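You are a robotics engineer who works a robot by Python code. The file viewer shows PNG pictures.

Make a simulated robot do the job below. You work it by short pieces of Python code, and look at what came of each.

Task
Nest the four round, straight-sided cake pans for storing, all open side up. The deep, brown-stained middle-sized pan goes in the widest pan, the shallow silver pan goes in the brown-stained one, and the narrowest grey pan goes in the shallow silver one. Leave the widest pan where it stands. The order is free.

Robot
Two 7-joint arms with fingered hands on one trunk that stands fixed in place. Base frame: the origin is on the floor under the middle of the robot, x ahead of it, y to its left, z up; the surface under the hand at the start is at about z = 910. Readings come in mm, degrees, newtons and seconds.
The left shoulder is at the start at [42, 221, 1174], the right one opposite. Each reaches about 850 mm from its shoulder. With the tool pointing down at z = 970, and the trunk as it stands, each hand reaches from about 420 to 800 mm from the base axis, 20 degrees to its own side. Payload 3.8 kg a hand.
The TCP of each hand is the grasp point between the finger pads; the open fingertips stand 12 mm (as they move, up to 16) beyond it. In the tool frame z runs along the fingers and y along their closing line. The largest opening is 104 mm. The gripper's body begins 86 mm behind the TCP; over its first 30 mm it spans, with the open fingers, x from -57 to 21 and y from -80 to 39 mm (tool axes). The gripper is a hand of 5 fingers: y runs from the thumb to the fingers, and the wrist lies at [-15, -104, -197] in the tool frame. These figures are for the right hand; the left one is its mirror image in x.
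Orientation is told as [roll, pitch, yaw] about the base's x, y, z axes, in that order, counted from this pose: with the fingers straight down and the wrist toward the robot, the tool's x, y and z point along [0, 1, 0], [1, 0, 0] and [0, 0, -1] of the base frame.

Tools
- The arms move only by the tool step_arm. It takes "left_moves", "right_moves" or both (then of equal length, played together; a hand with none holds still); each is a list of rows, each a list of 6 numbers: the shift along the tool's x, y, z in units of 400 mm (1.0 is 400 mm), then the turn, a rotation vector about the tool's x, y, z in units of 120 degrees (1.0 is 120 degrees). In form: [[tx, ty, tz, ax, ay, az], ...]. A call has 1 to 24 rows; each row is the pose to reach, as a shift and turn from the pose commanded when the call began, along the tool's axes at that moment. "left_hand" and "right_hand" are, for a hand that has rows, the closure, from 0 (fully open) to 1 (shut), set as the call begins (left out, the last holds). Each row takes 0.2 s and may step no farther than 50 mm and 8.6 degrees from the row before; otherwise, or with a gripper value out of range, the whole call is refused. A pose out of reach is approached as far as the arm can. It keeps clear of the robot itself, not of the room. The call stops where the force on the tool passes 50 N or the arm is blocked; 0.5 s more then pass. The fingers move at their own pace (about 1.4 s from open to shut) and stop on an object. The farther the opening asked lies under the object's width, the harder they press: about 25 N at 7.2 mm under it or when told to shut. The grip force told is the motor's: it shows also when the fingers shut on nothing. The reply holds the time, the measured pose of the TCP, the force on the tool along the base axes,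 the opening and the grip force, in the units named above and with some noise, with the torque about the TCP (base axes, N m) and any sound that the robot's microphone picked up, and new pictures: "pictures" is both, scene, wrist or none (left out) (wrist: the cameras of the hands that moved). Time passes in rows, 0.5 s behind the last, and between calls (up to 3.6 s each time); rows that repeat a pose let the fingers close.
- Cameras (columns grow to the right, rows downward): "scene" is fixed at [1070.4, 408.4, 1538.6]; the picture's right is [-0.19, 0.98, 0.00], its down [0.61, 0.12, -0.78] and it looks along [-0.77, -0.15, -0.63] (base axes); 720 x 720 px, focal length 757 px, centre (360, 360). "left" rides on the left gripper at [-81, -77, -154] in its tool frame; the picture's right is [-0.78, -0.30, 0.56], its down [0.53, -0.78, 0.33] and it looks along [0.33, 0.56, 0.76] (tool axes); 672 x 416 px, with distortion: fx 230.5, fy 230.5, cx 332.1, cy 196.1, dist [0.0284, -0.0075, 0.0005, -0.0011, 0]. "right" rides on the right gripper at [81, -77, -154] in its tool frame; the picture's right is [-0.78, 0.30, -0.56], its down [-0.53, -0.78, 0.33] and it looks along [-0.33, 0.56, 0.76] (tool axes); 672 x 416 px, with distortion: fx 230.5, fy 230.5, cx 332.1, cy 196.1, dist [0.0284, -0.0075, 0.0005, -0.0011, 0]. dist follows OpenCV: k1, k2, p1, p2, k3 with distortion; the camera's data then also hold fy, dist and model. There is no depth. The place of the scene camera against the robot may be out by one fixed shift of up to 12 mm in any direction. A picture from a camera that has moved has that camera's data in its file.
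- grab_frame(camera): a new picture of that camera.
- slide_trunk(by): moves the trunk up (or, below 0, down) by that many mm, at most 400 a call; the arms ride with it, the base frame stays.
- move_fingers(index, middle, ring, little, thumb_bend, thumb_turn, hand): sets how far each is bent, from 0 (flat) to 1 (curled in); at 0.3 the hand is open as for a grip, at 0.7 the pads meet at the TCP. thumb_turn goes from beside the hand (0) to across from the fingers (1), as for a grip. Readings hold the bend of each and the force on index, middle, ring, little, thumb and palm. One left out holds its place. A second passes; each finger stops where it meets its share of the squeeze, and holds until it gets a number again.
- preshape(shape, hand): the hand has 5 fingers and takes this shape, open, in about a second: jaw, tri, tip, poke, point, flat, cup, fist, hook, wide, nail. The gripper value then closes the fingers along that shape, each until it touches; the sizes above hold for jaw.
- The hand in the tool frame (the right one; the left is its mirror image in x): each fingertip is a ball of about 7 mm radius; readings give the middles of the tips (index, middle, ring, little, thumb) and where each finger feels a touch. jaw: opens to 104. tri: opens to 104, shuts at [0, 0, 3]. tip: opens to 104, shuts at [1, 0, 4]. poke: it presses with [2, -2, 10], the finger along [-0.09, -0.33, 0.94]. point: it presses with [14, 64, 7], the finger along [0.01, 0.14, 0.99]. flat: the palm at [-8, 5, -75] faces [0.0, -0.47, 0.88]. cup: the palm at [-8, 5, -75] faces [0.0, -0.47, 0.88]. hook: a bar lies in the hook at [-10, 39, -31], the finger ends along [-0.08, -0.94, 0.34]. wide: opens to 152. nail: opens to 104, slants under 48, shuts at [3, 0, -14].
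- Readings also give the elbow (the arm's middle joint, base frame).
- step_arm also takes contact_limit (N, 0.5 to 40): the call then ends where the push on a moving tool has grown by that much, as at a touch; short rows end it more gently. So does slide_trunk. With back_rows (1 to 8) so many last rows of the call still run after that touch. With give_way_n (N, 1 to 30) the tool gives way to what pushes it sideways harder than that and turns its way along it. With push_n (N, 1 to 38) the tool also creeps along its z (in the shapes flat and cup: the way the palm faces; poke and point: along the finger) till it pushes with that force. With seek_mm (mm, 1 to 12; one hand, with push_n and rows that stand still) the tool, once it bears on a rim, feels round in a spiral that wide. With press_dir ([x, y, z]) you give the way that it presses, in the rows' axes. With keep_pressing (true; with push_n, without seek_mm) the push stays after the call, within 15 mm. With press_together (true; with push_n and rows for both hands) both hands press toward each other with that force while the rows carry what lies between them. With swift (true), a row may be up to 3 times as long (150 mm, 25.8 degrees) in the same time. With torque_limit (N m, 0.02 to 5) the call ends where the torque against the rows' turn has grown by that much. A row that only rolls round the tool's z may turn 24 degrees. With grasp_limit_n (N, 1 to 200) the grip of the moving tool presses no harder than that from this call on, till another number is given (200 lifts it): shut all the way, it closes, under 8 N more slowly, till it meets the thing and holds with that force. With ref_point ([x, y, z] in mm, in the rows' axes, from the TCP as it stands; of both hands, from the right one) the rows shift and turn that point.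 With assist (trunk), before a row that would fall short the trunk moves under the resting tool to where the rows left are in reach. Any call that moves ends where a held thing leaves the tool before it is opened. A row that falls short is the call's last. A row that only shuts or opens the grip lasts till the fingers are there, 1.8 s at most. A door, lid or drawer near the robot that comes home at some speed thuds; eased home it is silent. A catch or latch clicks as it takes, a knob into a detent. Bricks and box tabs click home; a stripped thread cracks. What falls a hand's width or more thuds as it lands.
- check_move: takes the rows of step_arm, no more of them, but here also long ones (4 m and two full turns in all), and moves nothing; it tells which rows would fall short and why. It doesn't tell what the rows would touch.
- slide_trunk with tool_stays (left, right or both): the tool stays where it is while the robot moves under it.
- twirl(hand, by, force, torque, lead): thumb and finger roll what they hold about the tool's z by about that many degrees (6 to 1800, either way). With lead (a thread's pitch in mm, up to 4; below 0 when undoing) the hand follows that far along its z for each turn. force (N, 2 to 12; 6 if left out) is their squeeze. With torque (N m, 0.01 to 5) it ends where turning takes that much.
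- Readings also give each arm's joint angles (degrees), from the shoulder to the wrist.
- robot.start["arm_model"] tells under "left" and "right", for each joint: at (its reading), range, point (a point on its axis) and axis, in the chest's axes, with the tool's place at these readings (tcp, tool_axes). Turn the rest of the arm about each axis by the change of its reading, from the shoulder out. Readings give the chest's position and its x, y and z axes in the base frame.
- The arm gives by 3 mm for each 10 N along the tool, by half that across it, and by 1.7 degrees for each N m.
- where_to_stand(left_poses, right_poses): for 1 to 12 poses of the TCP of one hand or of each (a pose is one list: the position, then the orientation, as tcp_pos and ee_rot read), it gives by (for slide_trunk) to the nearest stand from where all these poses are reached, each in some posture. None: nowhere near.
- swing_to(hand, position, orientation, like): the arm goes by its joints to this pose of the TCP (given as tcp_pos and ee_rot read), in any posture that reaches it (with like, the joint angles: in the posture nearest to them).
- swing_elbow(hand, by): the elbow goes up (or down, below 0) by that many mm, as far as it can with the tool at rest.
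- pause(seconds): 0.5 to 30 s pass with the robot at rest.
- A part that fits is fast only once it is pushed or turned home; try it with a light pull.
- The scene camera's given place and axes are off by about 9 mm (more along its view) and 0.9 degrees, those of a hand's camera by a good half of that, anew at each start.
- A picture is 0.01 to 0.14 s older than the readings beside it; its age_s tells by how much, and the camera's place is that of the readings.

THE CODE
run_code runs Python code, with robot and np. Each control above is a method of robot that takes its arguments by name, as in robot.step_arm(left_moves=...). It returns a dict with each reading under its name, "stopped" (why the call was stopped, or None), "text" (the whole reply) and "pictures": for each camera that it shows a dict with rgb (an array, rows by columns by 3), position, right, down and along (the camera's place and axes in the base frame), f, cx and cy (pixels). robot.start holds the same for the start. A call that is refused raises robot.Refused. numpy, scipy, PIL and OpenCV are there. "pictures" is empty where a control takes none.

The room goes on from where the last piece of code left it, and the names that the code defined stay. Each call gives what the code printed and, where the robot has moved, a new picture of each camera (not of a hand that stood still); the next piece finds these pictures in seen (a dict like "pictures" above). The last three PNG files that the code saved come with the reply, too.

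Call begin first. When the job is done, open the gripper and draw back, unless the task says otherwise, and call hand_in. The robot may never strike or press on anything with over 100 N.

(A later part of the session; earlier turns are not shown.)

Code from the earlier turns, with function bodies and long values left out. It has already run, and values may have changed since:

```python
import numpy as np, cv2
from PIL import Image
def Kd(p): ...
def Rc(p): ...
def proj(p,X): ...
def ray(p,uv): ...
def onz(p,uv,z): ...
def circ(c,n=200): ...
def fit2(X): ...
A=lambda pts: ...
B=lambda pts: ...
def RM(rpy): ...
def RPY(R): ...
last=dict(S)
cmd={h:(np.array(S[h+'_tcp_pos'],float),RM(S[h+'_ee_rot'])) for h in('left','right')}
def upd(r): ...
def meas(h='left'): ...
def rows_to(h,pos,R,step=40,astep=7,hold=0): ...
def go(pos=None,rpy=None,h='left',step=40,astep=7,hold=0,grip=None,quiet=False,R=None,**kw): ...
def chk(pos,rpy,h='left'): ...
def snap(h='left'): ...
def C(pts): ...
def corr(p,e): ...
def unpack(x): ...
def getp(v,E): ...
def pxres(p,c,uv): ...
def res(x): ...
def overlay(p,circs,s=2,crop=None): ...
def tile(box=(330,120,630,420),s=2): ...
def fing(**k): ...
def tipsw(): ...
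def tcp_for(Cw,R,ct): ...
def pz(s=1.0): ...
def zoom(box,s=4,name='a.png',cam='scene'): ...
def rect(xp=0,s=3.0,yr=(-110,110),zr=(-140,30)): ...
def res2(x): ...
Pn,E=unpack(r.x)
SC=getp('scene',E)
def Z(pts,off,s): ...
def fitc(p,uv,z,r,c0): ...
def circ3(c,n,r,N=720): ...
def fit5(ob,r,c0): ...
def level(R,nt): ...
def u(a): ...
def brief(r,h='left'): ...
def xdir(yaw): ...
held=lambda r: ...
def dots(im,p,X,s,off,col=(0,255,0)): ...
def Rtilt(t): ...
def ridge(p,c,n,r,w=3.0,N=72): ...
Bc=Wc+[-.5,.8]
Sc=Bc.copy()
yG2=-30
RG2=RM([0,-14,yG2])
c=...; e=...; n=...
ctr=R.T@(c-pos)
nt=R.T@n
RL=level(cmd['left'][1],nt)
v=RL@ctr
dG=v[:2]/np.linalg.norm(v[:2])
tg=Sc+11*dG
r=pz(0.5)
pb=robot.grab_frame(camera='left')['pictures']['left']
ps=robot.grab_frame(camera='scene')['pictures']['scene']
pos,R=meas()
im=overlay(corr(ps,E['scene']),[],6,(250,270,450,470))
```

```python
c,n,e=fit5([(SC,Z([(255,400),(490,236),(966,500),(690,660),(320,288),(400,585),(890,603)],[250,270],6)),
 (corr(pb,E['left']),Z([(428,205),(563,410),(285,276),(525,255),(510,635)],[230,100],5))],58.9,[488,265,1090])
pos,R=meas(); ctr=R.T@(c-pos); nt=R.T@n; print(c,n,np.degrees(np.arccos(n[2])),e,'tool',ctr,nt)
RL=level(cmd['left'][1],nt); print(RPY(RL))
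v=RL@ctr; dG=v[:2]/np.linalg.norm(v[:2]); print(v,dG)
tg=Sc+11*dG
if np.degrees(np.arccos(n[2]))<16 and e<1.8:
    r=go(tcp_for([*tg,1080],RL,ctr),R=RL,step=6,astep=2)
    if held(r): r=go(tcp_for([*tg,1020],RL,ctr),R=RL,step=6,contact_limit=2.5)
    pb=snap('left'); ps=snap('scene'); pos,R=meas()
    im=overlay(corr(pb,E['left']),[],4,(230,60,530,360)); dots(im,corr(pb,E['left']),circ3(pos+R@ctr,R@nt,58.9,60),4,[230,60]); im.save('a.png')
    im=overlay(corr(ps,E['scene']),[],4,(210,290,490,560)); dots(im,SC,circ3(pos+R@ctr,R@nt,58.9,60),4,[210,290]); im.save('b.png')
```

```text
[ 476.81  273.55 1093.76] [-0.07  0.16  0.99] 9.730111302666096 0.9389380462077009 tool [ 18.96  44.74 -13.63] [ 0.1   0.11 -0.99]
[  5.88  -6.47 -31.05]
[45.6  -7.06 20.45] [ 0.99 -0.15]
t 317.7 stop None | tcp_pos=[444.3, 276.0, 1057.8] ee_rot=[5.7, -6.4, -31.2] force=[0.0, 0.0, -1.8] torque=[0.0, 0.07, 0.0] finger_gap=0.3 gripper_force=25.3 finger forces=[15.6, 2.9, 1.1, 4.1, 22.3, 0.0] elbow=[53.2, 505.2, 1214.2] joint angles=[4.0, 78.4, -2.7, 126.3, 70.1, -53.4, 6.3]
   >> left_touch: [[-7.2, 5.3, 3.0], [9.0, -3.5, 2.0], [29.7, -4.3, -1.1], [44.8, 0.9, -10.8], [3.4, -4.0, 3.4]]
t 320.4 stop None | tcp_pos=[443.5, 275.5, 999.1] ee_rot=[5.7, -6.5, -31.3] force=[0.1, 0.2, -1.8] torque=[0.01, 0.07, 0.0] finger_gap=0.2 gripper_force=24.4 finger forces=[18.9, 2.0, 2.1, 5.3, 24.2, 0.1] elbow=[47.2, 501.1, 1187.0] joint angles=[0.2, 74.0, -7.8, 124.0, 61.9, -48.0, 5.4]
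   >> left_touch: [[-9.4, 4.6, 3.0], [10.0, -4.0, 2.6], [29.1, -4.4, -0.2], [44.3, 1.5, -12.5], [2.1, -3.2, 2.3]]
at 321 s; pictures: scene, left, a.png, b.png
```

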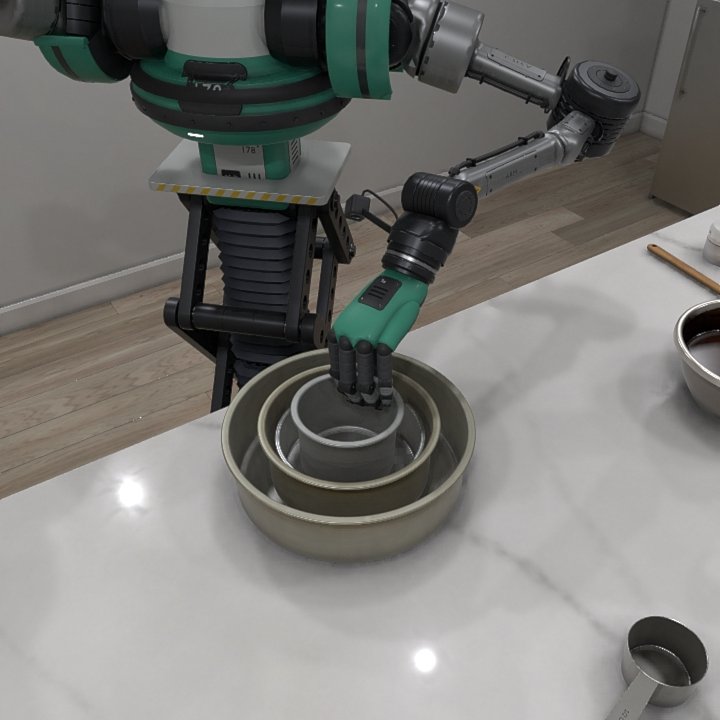

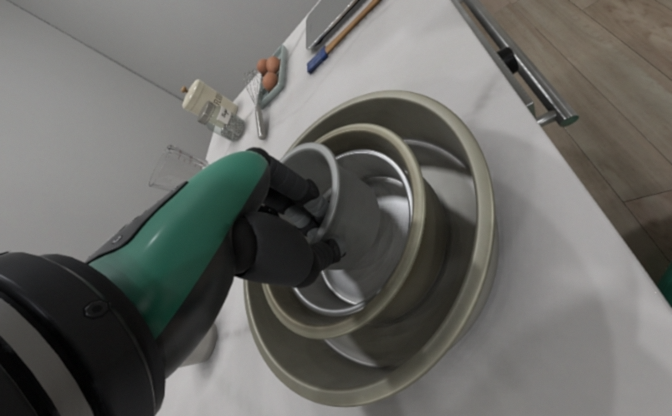

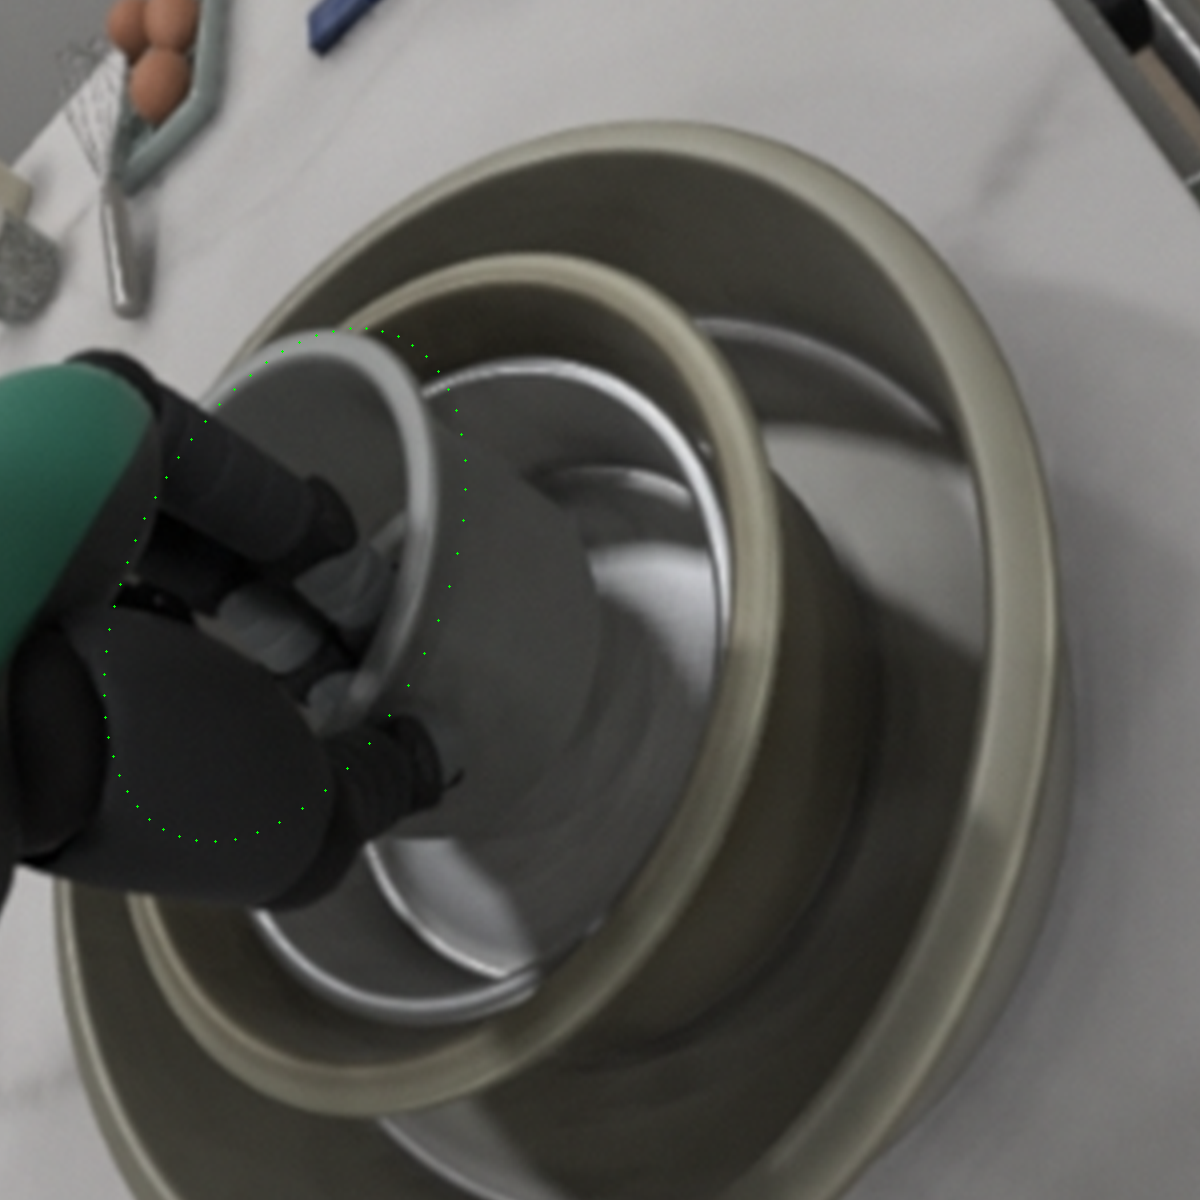

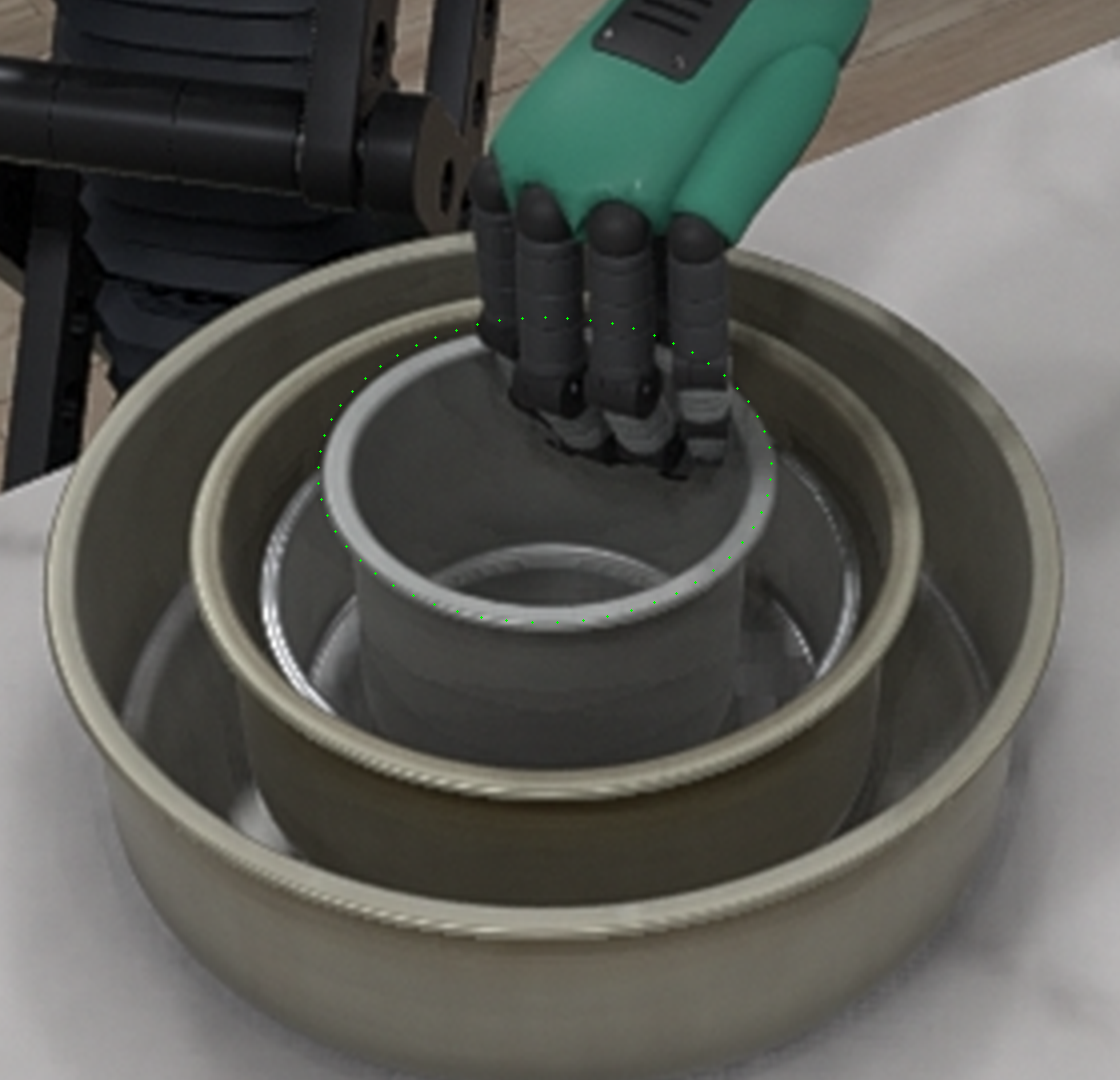

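```python
p1=cmd['left'][0].copy(); p1[:2]-=2*dG
r=go([p1[0],p1[1],984],step=4,contact_limit=3)
if not r['stopped']: r=go([p1[0],p1[1],968],step=1.5,contact_limit=3.5)
pz(1.0)
pb=snap('left'); ps=snap('scene')
overlay(corr(pb,E['left']),[],4,(230,60,530,360)).save('a.png'); overlay(corr(ps,E['scene']),[Pn['W']],4,(210,290,490,560)).save('b.png')
```

```text
t 322.6 stop None | tcp_pos=[441.8, 275.2, 981.7] ee_rot=[5.7, -6.5, -31.2] force=[0.3, -0.8, -0.8] torque=[0.05, 0.04, 0.02] finger_gap=0.1 gripper_force=24.5 finger forces=[18.1, 1.9, 1.1, 5.2, 23.9, 0.0] elbow=[43.5, 499.2, 1180.3] joint angles=[-1.3, 73.0, -8.7, 123.6, 59.7, -46.4, 5.5]
   >> left_touch: [[-9.3, 4.7, 3.4], [10.2, -4.2, 1.7], [27.8, -4.2, 0.4], [43.7, 1.5, -12.7], [2.8, -4.0, 3.0]]
t 324.5 stop stopped in row 7 (left hand): the force on the tool changed by as much as was asked; the commanded pose now lies on the row's line, as far along as the tool got | tcp_pos=[441.0, 275.0, 977.6] ee_rot=[5.7, -6.5, -31.2] force=[-0.3, 0.2, -0.1] torque=[0.0, 0.05, 0.01] finger_gap=0.4 gripper_force=24.8 finger forces=[17.8, 1.7, 0.8, 5.8, 22.7, 0.0] elbow=[43.5, 501.4, 1179.4] joint angles=[-1.1, 72.4, -9.5, 123.1, 59.0, -46.2, 5.3]
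   >> left_touch: [[-9.0, 4.4, 3.1], [11.4, -3.7, 1.8], [28.6, -3.9, -0.8], [43.8, 1.3, -12.2], [2.1, -4.1, 3.0]]
   >> stopped in row 7 (left hand): the force on the tool changed by as much as was asked; the commanded pose now lies on the row's line, as far along as the tool got
pos [441.0, 275.0, 977.7] meanF [-0.17, -0.19, -0.73] tq [0.0, 0.1, 0.02] F [17.8, 1.7, 0.6, 5.8, 22.6, 0.0] tips [[-5.7, 7.8, 3.9], [10.4, 1.5, 2.1], [26.9, 2.3, -0.2], [42.3, 4.9, -12.6], [0.1, -9.1, 2.0]]
   >> left_touch: [[-9.6, 5.0, 2.8], [11.3, -3.1, 2.1], [28.1, -4.0, -0.2], [44.6, 1.3, -12.2], [1.9, -3.5, 3.0]]
at 327 s; pictures: scene, left, a.png, b.png
```

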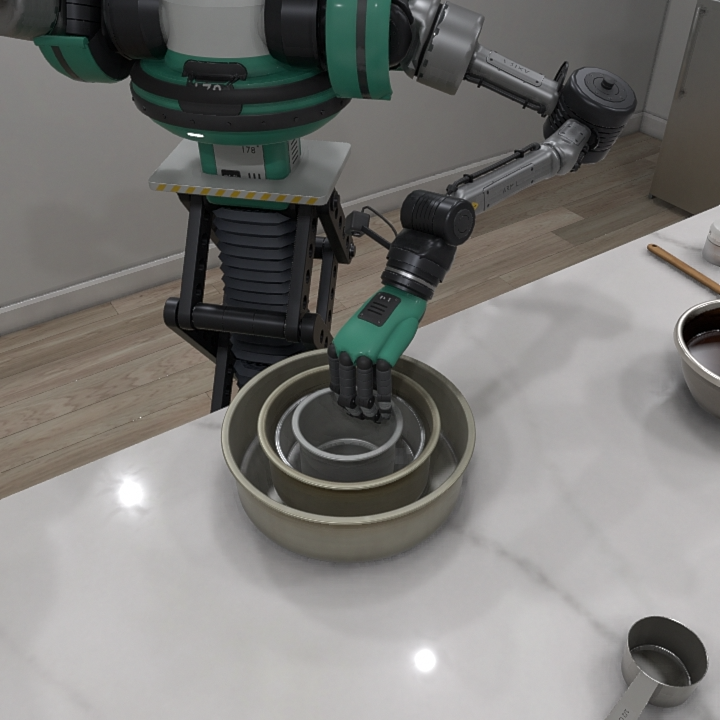

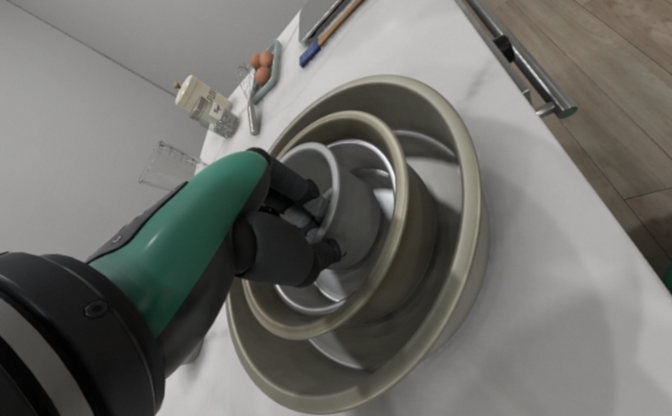

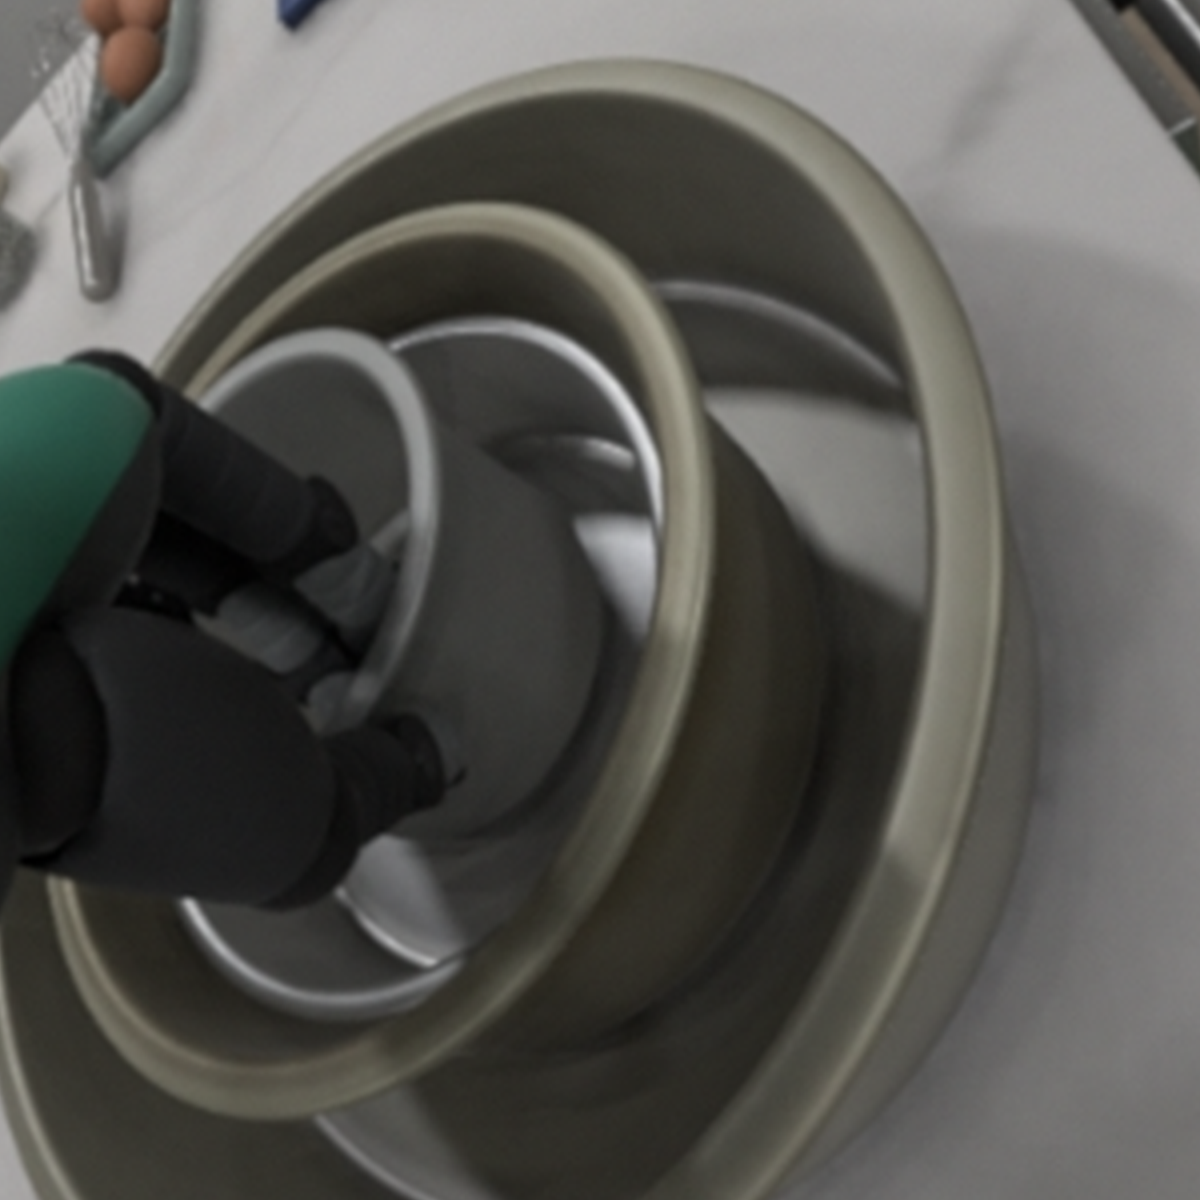

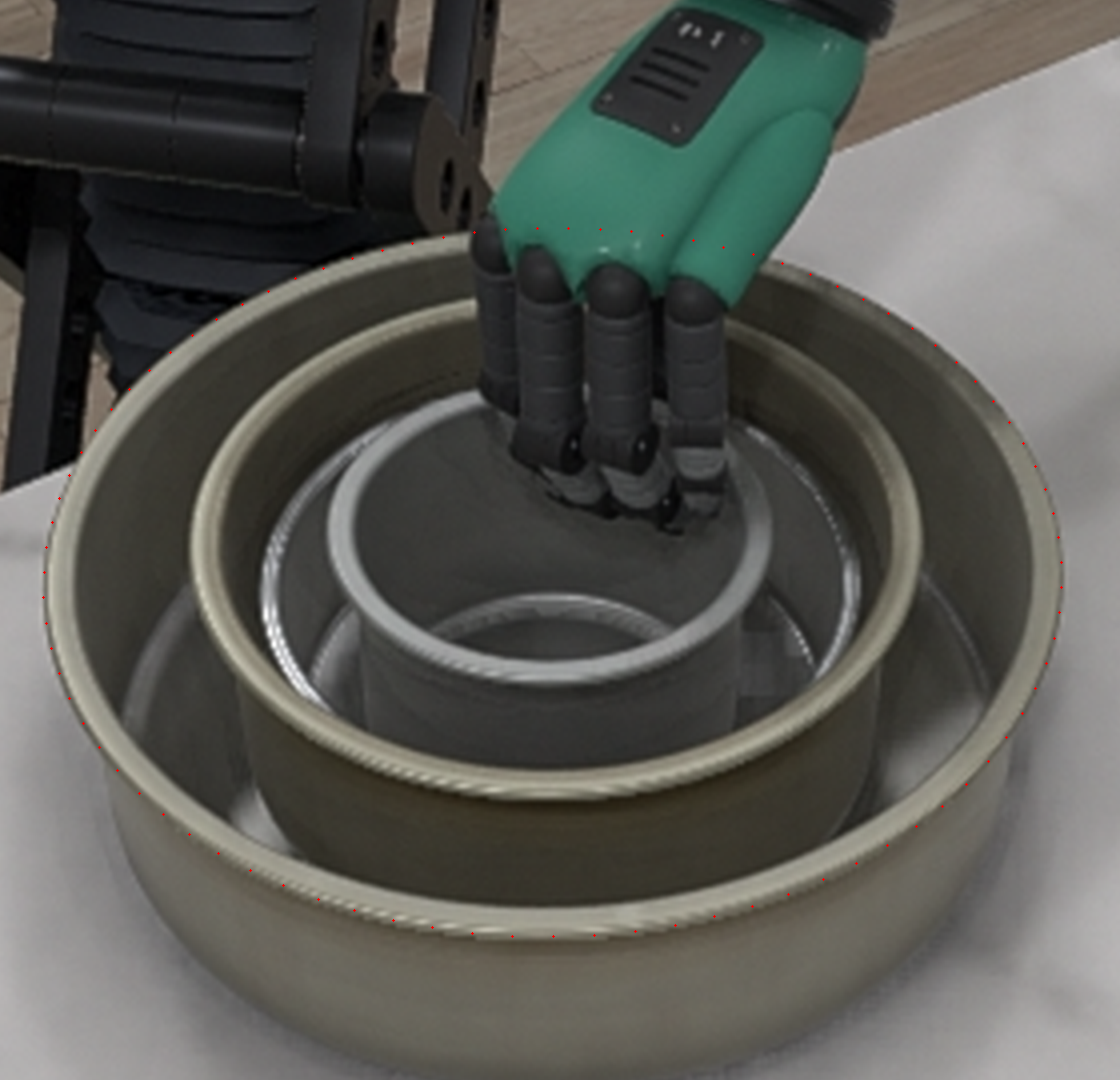

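```python
p2=meas()[0]
go(p2-[0,0,2.5],R=RL,step=1,contact_limit=6); pz(0.5)
go(grip=0.88,hold=2,quiet=True); go(grip=0.75,hold=3); pz(0.5)
print(tipsw(),np.hypot(*(tipsw()[:,:2]-Bc).T))
r=go(cmd['left'][0]+[0,0,18],step=3,contact_limit=2)
if not r['stopped']: r=go(cmd['left'][0]+[0,0,25],step=4,contact_limit=2)
pb=snap('left'); ps=snap('scene')
overlay(corr(pb,E['left']),[],4,(230,60,530,360)).save('a.png'); overlay(corr(ps,E['scene']),[Pn['W']],4,(210,290,490,560)).save('b.png')
```

```text
t 327.4 stop None | tcp_pos=[440.7, 274.8, 977.3] ee_rot=[5.9, -6.8, -31.2] force=[0.3, 0.3, 3.2] torque=[0.06, 0.02, -0.02] finger_gap=0.3 gripper_force=25.1 finger forces=[17.8, 2.0, 1.2, 5.1, 22.8, 0.1] elbow=[43.5, 499.7, 1176.4] joint angles=[-1.4, 72.3, -9.4, 123.1, 58.7, -45.9, 5.3]
   >> left_touch: [[-8.8, 4.9, 3.4], [10.8, -4.4, 2.4], [28.9, -4.1, 0.1], [43.6, 2.0, -12.2], [1.0, -4.0, 3.7]]
pos [440.5, 274.5, 976.0] meanF [0.45, 0.2, 4.21] tq [0.03, 0.05, 0.0] F [17.8, 2.1, 1.3, 4.9, 22.9, 0.0] tips [[-5.7, 7.8, 3.9], [10.4, 1.5, 2.1], [27.1, 2.0, 1.0], [41.2, 5.0, -12.5], [0.1, -9.1, 2.0]]
   >> left_touch: [[-9.1, 4.9, 2.7], [11.1, -4.1, 1.5], [29.3, -4.1, 0.0], [44.0, 2.3, -12.0], [2.4, -3.5, 3.8]]
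t 331.3 stop None | tcp_pos=[440.5, 274.8, 976.0] ee_rot=[6.4, -6.4, -31.1] force=[0.1, 0.2, -0.4] torque=[0.01, 0.02, 0.0] finger_gap=26.5 gripper_force=0.1 finger forces=[0.0, 0.1, 0.0, 0.1, 0.1, 0.0] elbow=[46.0, 494.6, 1178.3] joint angles=[-1.3, 72.4, -9.6, 123.5, 57.9, -46.4, 5.8]
pos [440.5, 274.8, 976.0] meanF [-0.18, -0.15, 0.08] tq [0.01, 0.04, 0.01] F [0.1, 0.1, 0.0, 0.0, 0.0, 0.0] tips [[-5.2, 20.0, 3.6], [10.2, 20.2, 3.4], [27.3, 19.6, 0.1], [42.2, 21.6, -11.8], [-0.1, -21.3, 2.7]]
[[455.45 260.21 974.1 ]
 [463.33 273.31 976.02]
 [470.92 288.15 981.11]
 [478.29 299.44 994.74]
 [422.74 285.75 970.95]] [25.77 16.83 20.93 30.35 59.28]
t 333.4 stop None | tcp_pos=[438.5, 276.1, 991.1] ee_rot=[6.4, -6.4, -31.1] force=[0.1, 0.0, -0.8] torque=[0.02, -0.02, 0.02] finger_gap=26.5 gripper_force=0.0 finger forces=[0.0, 0.1, 0.0, 0.0, 0.0, 0.0] elbow=[45.1, 500.6, 1184.7] joint angles=[-1.4, 74.2, -7.7, 124.5, 60.0, -47.2, 6.3]
t 335.3 stop None | tcp_pos=[440.0, 276.6, 1016.3] ee_rot=[6.4, -6.5, -31.1] force=[0.6, 0.2, 0.4] torque=[0.0, 0.04, 0.01] finger_gap=26.5 gripper_force=0.1 finger forces=[0.0, 0.0, 0.1, 0.0, 0.1, 0.0] elbow=[45.2, 504.0, 1199.3] joint angles=[-0.8, 76.8, -4.8, 125.9, 63.7, -48.9, 6.9]
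at 336 s; pictures: scene, left, a.png, b.png
```

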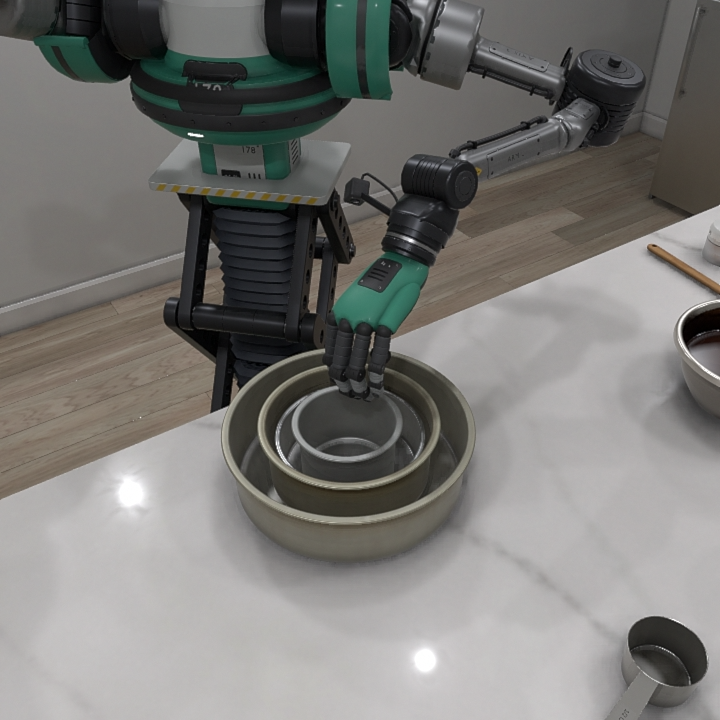

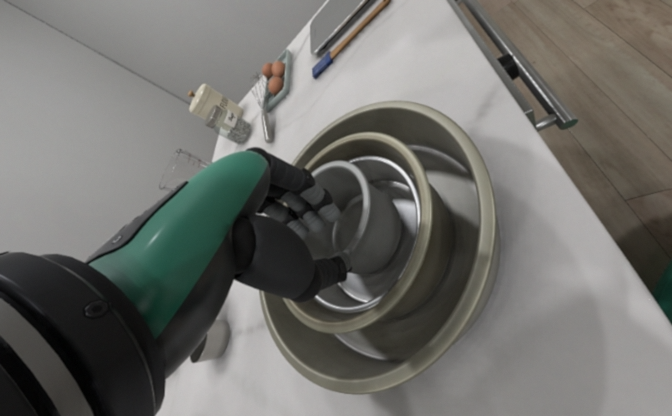

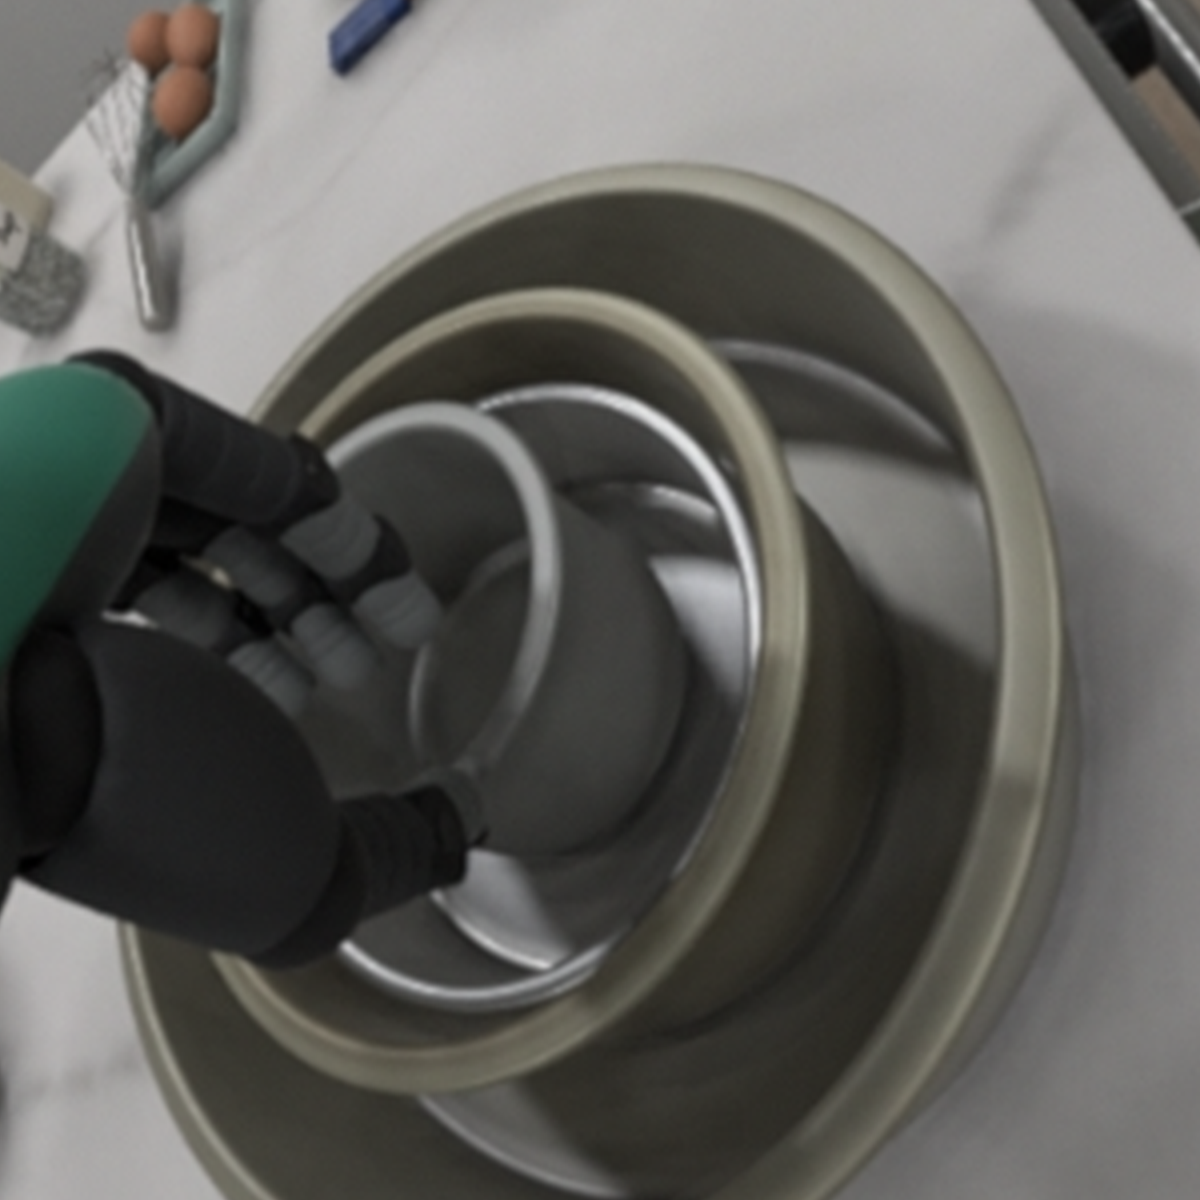

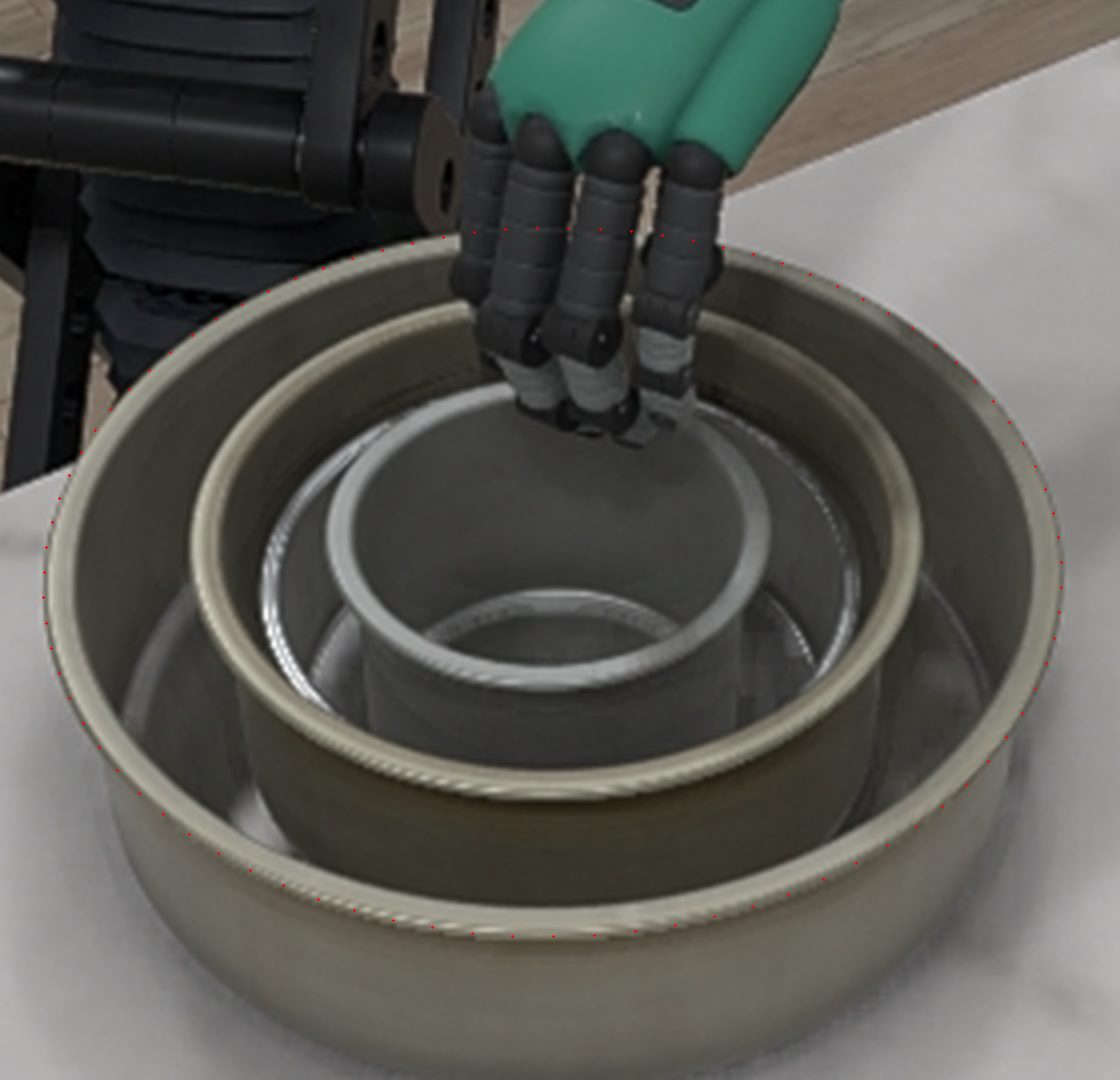

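```python
go(cmd['left'][0]+[0,0,50],step=20,quiet=True)
go([510,330,1090],[0,0,-25],grip=0.0)
pb=snap('left'); PL=corr(pb,E['left'])
go([420,470,1150],[0,-5,0])
ps=snap('scene')
overlay(PL,[],3,(260,20,672,416)).save('a.png'); overlay(corr(ps,E['scene']),[Pn['W']],4,(210,320,490,570)).save('b.png')
```

```text
t 338.5 stop None | tcp_pos=[510.6, 330.8, 1087.2] ee_rot=[0.0, -0.3, -25.2] force=[0.2, 0.2, -0.3] torque=[0.0, 0.01, 0.0] finger_gap=94.3 gripper_force=0.0 finger forces=[0.0, 0.0, 0.1, 0.0, 0.1, 0.0] elbow=[124.7, 477.0, 1169.9] joint angles=[37.4, 62.6, -19.3, 102.6, 73.2, -75.2, -3.4]
t 341.1 stop None | tcp_pos=[417.7, 470.3, 1148.0] ee_rot=[0.4, -5.3, -0.1] force=[0.0, 0.5, -0.5] torque=[-0.03, 0.02, 0.0] finger_gap=96.7 gripper_force=0.1 finger forces=[0.0, 0.1, 0.0, 0.1, 0.0, 0.0] elbow=[18.8, 489.1, 1151.2] joint angles=[-8.7, 62.5, 40.7, 114.8, 68.5, -83.2, 5.5]
at 342 s; pictures: scene, left, a.png, b.png
```

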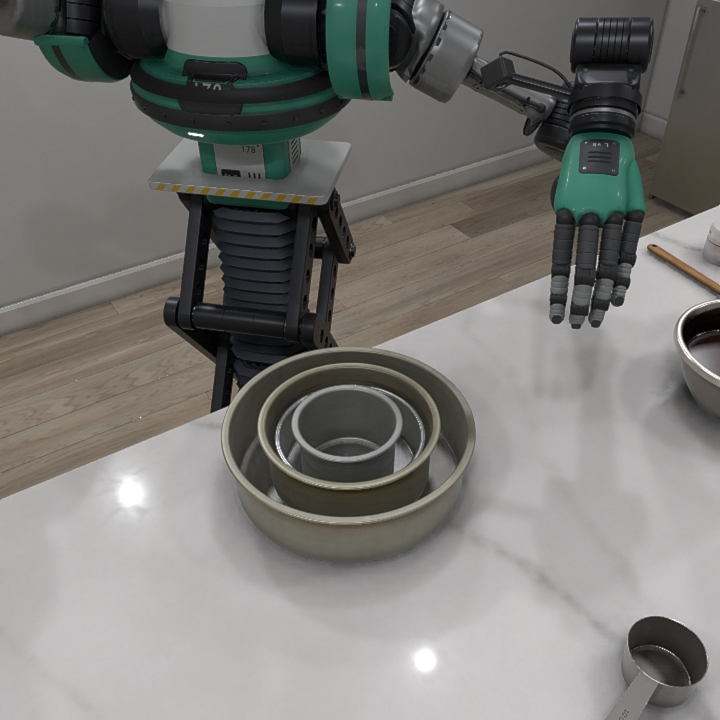

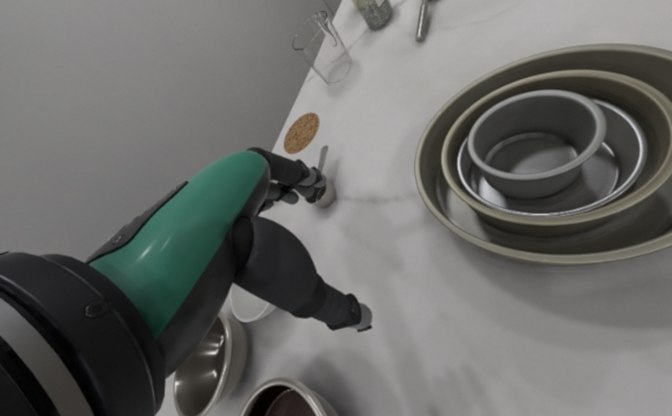

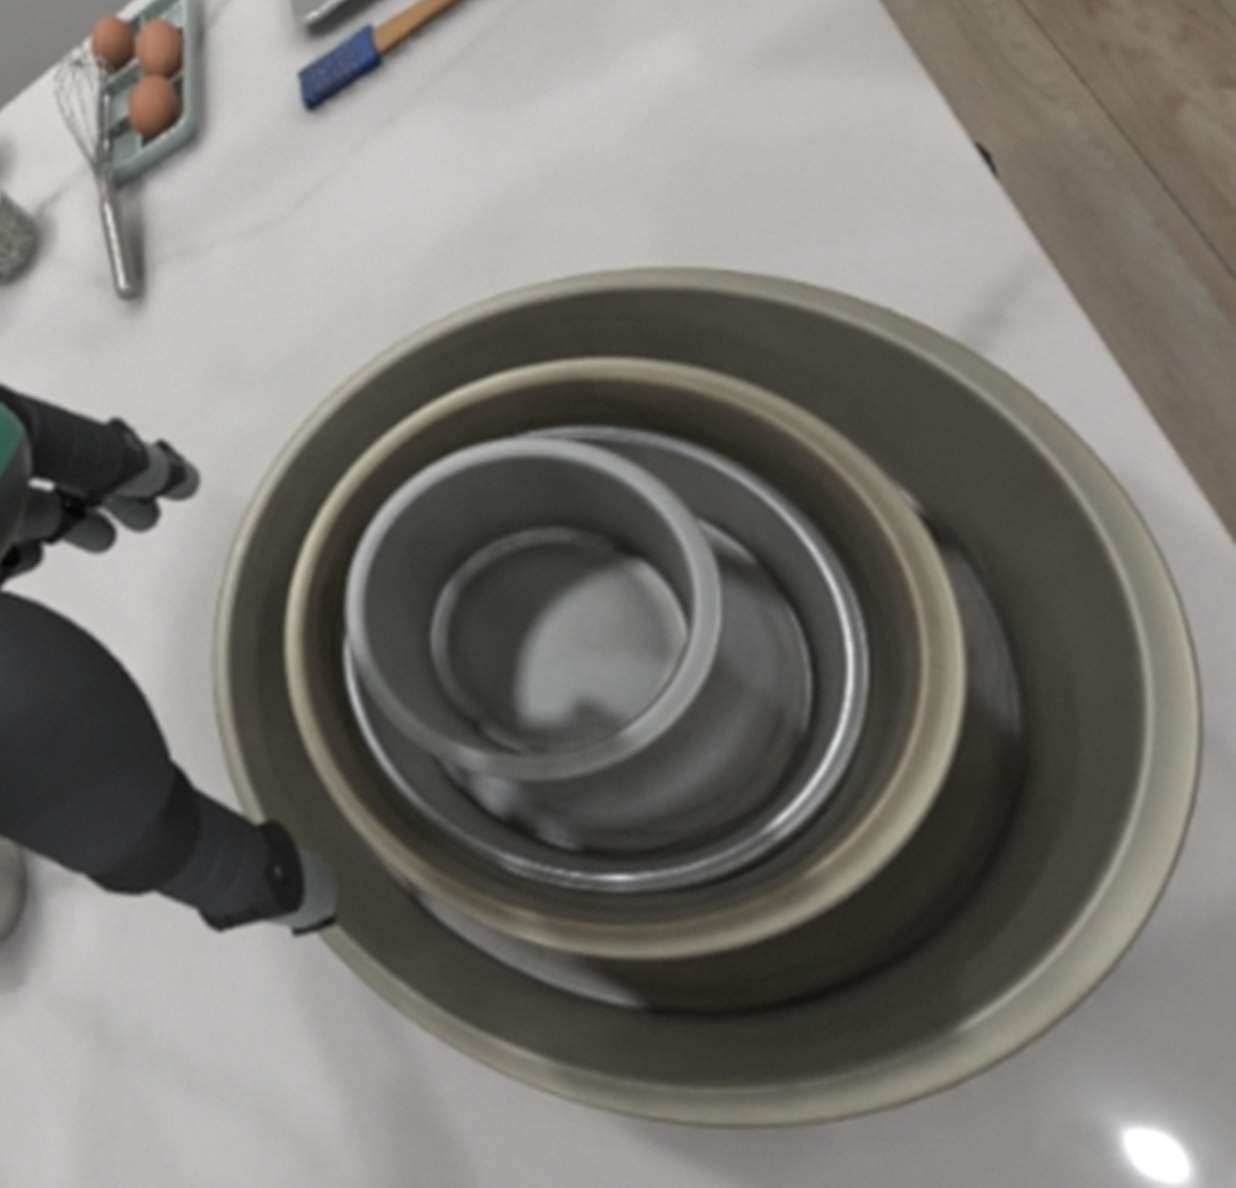

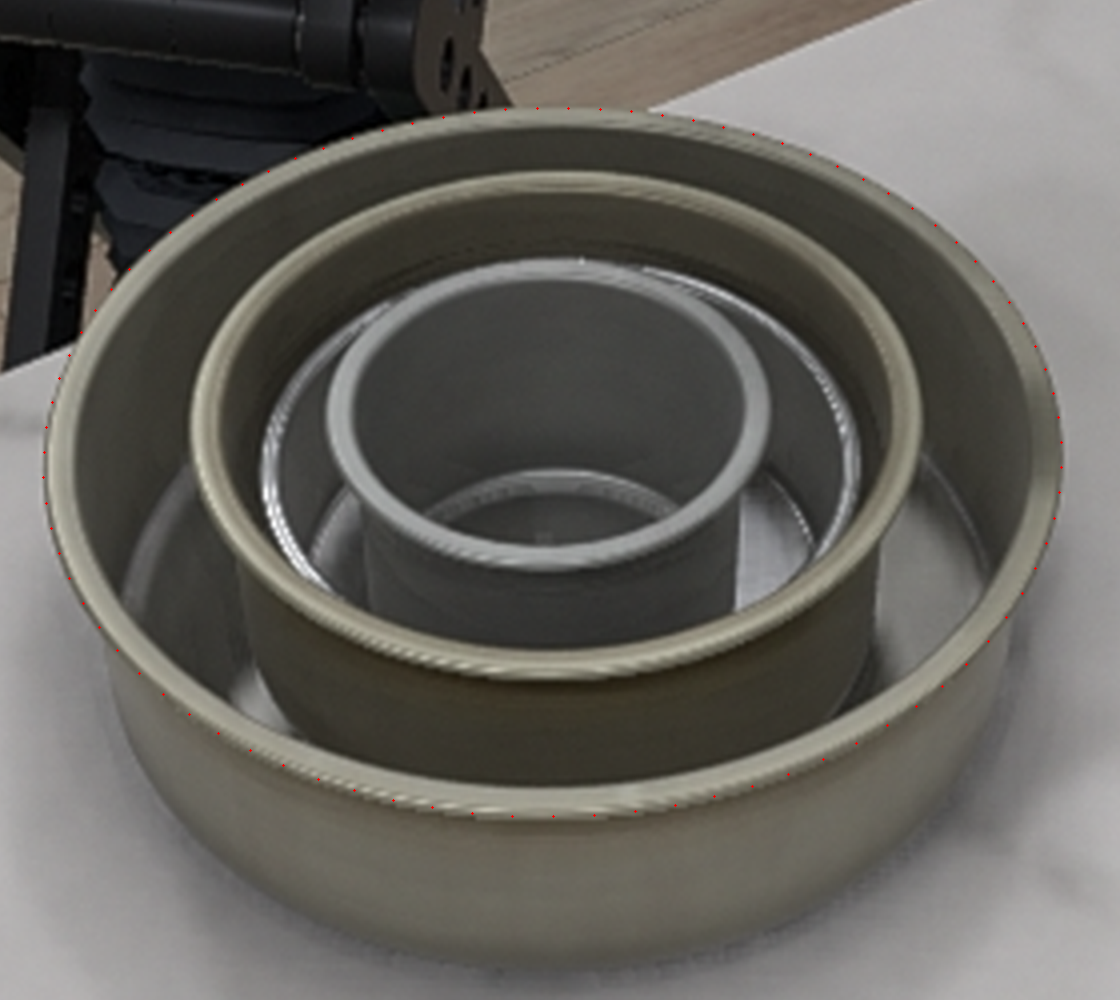

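```python
def meas_all(PL,pts,offL,offS):
    out={}
    for k,r_,z,l,s in pts:
        c,n,e=fit5([(PL,Z(l,offL,3)),(SC,Z(s,offS,4))],r_,[482,268,z]); print(k,c,n,round(np.degrees(np.arccos(n[2])),1),round(e,2)); out[k]=c
    return out
o=meas_all(PL,[('W',136.1,984.5,[(213,665),(670,267),(1203,735),(750,1127)],[(42,465),(555,108),(1064,460),(545,818)]),
 ('B',97.6,988,[(283,650),(610,356),(967,680),(660,960)],[(190,425),(560,171),(923,420),(550,683)]),
 ('G',58.9,995,[(346,610),(535,436),(721,605),(535,781)],[(327,415),(555,259),(771,410),(545,575)])],[260,20],[210,320])
Gn=o['G'][:2]; dv=o['B'][:2]-Gn; L=np.linalg.norm(dv); dp=dv/L; print(dv,L)
r=upd(robot.preshape(shape='poke',hand='left')); print(r['left_fingertips'])
yw=float(np.degrees(np.arctan2(-dp[1],-dp[0]))); print(yw)
RP=RM([0,0,yw]); tip=np.array(r['left_fingertips'][0])
st=Gn+30*dp
go(tcp_for([*st,1080],RP,tip),R=RP); go(tcp_for([*st,1025],RP,tip),R=RP,step=15); print(tipsw())
```

```text
W [480.29 268.85 985.76] [ 0.01 -0.01  1.  ] 0.5 0.59
B [478.61 269.89 990.02] [0.02 0.   1.  ] 0.9 0.99
G [489.85 270.23 996.9 ] [0.02 0.03 1.  ] 1.9 0.53
[-11.24  -0.34] 11.249935689002761
[[-0.1, 11.1, 5.8], [10.0, -3.2, -42.8], [25.1, -6.6, -52.0], [37.4, -9.8, -56.5], [-36.7, 39.5, -29.6]]
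1.7532450737891672
t 347.8 stop None | tcp_pos=[450.4, 269.8, 1082.9] ee_rot=[0.2, -0.2, 2.0] force=[-0.9, -1.3, 0.2] torque=[-0.01, -0.03, 0.0] finger_gap=0.0 gripper_force=0.0 finger forces=[0.0, 0.0, 0.1, 0.0, 0.0, 0.1] elbow=[109.8, 481.0, 1169.2] joint angles=[31.7, 65.1, -21.3, 127.1, 51.6, -84.8, 43.9]
t 349.0 stop None | tcp_pos=[450.0, 270.6, 1028.0] ee_rot=[0.1, -0.2, 2.0] force=[-0.1, 0.0, -0.6] torque=[0.0, -0.02, 0.02] finger_gap=0.0 gripper_force=0.0 finger forces=[0.0, 0.0, 0.0, 0.0, 0.0, 0.0] elbow=[89.5, 480.6, 1159.6] joint angles=[23.3, 66.3, -23.0, 126.9, 45.5, -76.7, 45.8]
[[ 440.14  266.25 1028.66]
 [ 445.73  279.17 1075.2 ]
 [ 441.96  294.74 1083.02]
 [ 439.1   307.44 1088.73]
 [ 462.08  255.94 1068.11]]
at 349 s; pictures: scene, left
```

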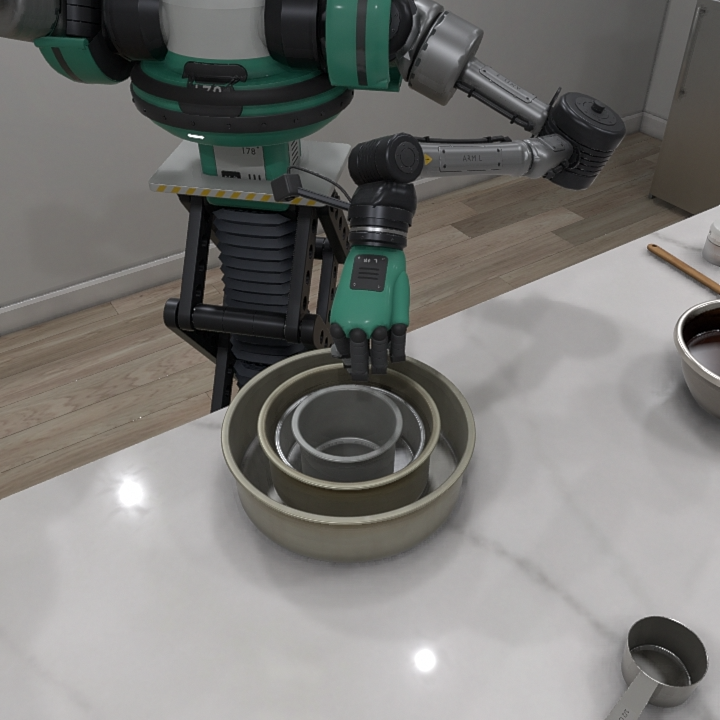

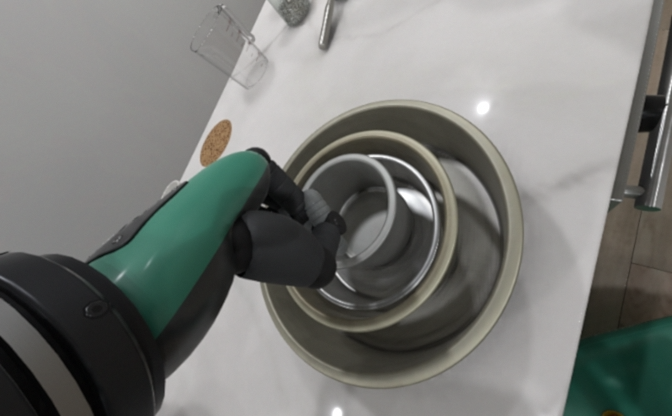

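```python
pz(1.5); t1=np.array(last['left_fingertips']); pz(1.0); t2=np.array(last['left_fingertips'])
print(np.abs(t1-t2).max())
if np.abs(t1-t2).max()<2.5:
    tip=t2[0]; st=Gn+26*dp
    go(tcp_for([*st,1020],RP,tip),step=10,quiet=True); print(tipsw())
    r=go(tcp_for([*st,985],RP,tip),step=5,contact_limit=2); print(tipsw())
pb=snap('left'); ps=snap('scene')
overlay(corr(pb,E['left']),[],4,(230,60,530,360)).save('a.png'); overlay(corr(ps,E['scene']),[Pn['W']],4,(210,290,490,560)).save('b.png')
```

```text
pos [450.3, 270.2, 1027.9] meanF [-0.09, -0.22, -0.07] tq [0.01, -0.03, 0.01] F [0.0, 0.0, 0.0, 0.1, 0.0, 0.0] tips [[-4.0, -10.0, -0.7], [8.8, -3.8, -47.2], [24.5, -7.0, -55.0], [37.3, -9.4, -60.7], [-15.0, 11.7, -40.1]]
pos [450.3, 270.2, 1027.9] meanF [-0.16, -0.08, -0.18] tq [0.0, 0.0, 0.04] F [0.0, 0.0, 0.0, 0.0, 0.0, 0.0] tips [[-4.0, -10.0, -0.7], [8.8, -3.8, -47.2], [24.5, -7.0, -55.0], [37.3, -9.4, -60.7], [-15.0, 11.7, -40.1]]
0.0
[[ 463.44  269.65 1018.06]
 [ 469.03  282.57 1064.6 ]
 [ 465.26  298.14 1072.42]
 [ 462.4   310.84 1078.13]
 [ 485.38  259.34 1057.51]]
t 354.3 stop None | tcp_pos=[473.6, 273.9, 983.2] ee_rot=[0.1, -0.2, 2.0] force=[-0.1, 0.1, -0.3] torque=[0.01, 0.02, -0.01] finger_gap=0.0 gripper_force=0.1 finger forces=[0.0, 0.1, 0.1, 0.0, 0.0, 0.0] elbow=[99.0, 470.2, 1134.7] joint angles=[23.0, 61.2, -27.3, 119.6, 39.8, -71.9, 43.1]
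[[ 463.74  269.55  983.86]
 [ 469.33  282.47 1030.4 ]
 [ 465.56  298.04 1038.22]
 [ 462.7   310.74 1043.93]
 [ 485.68  259.24 1023.31]]
at 355 s; pictures: scene, left, a.png, b.png
```

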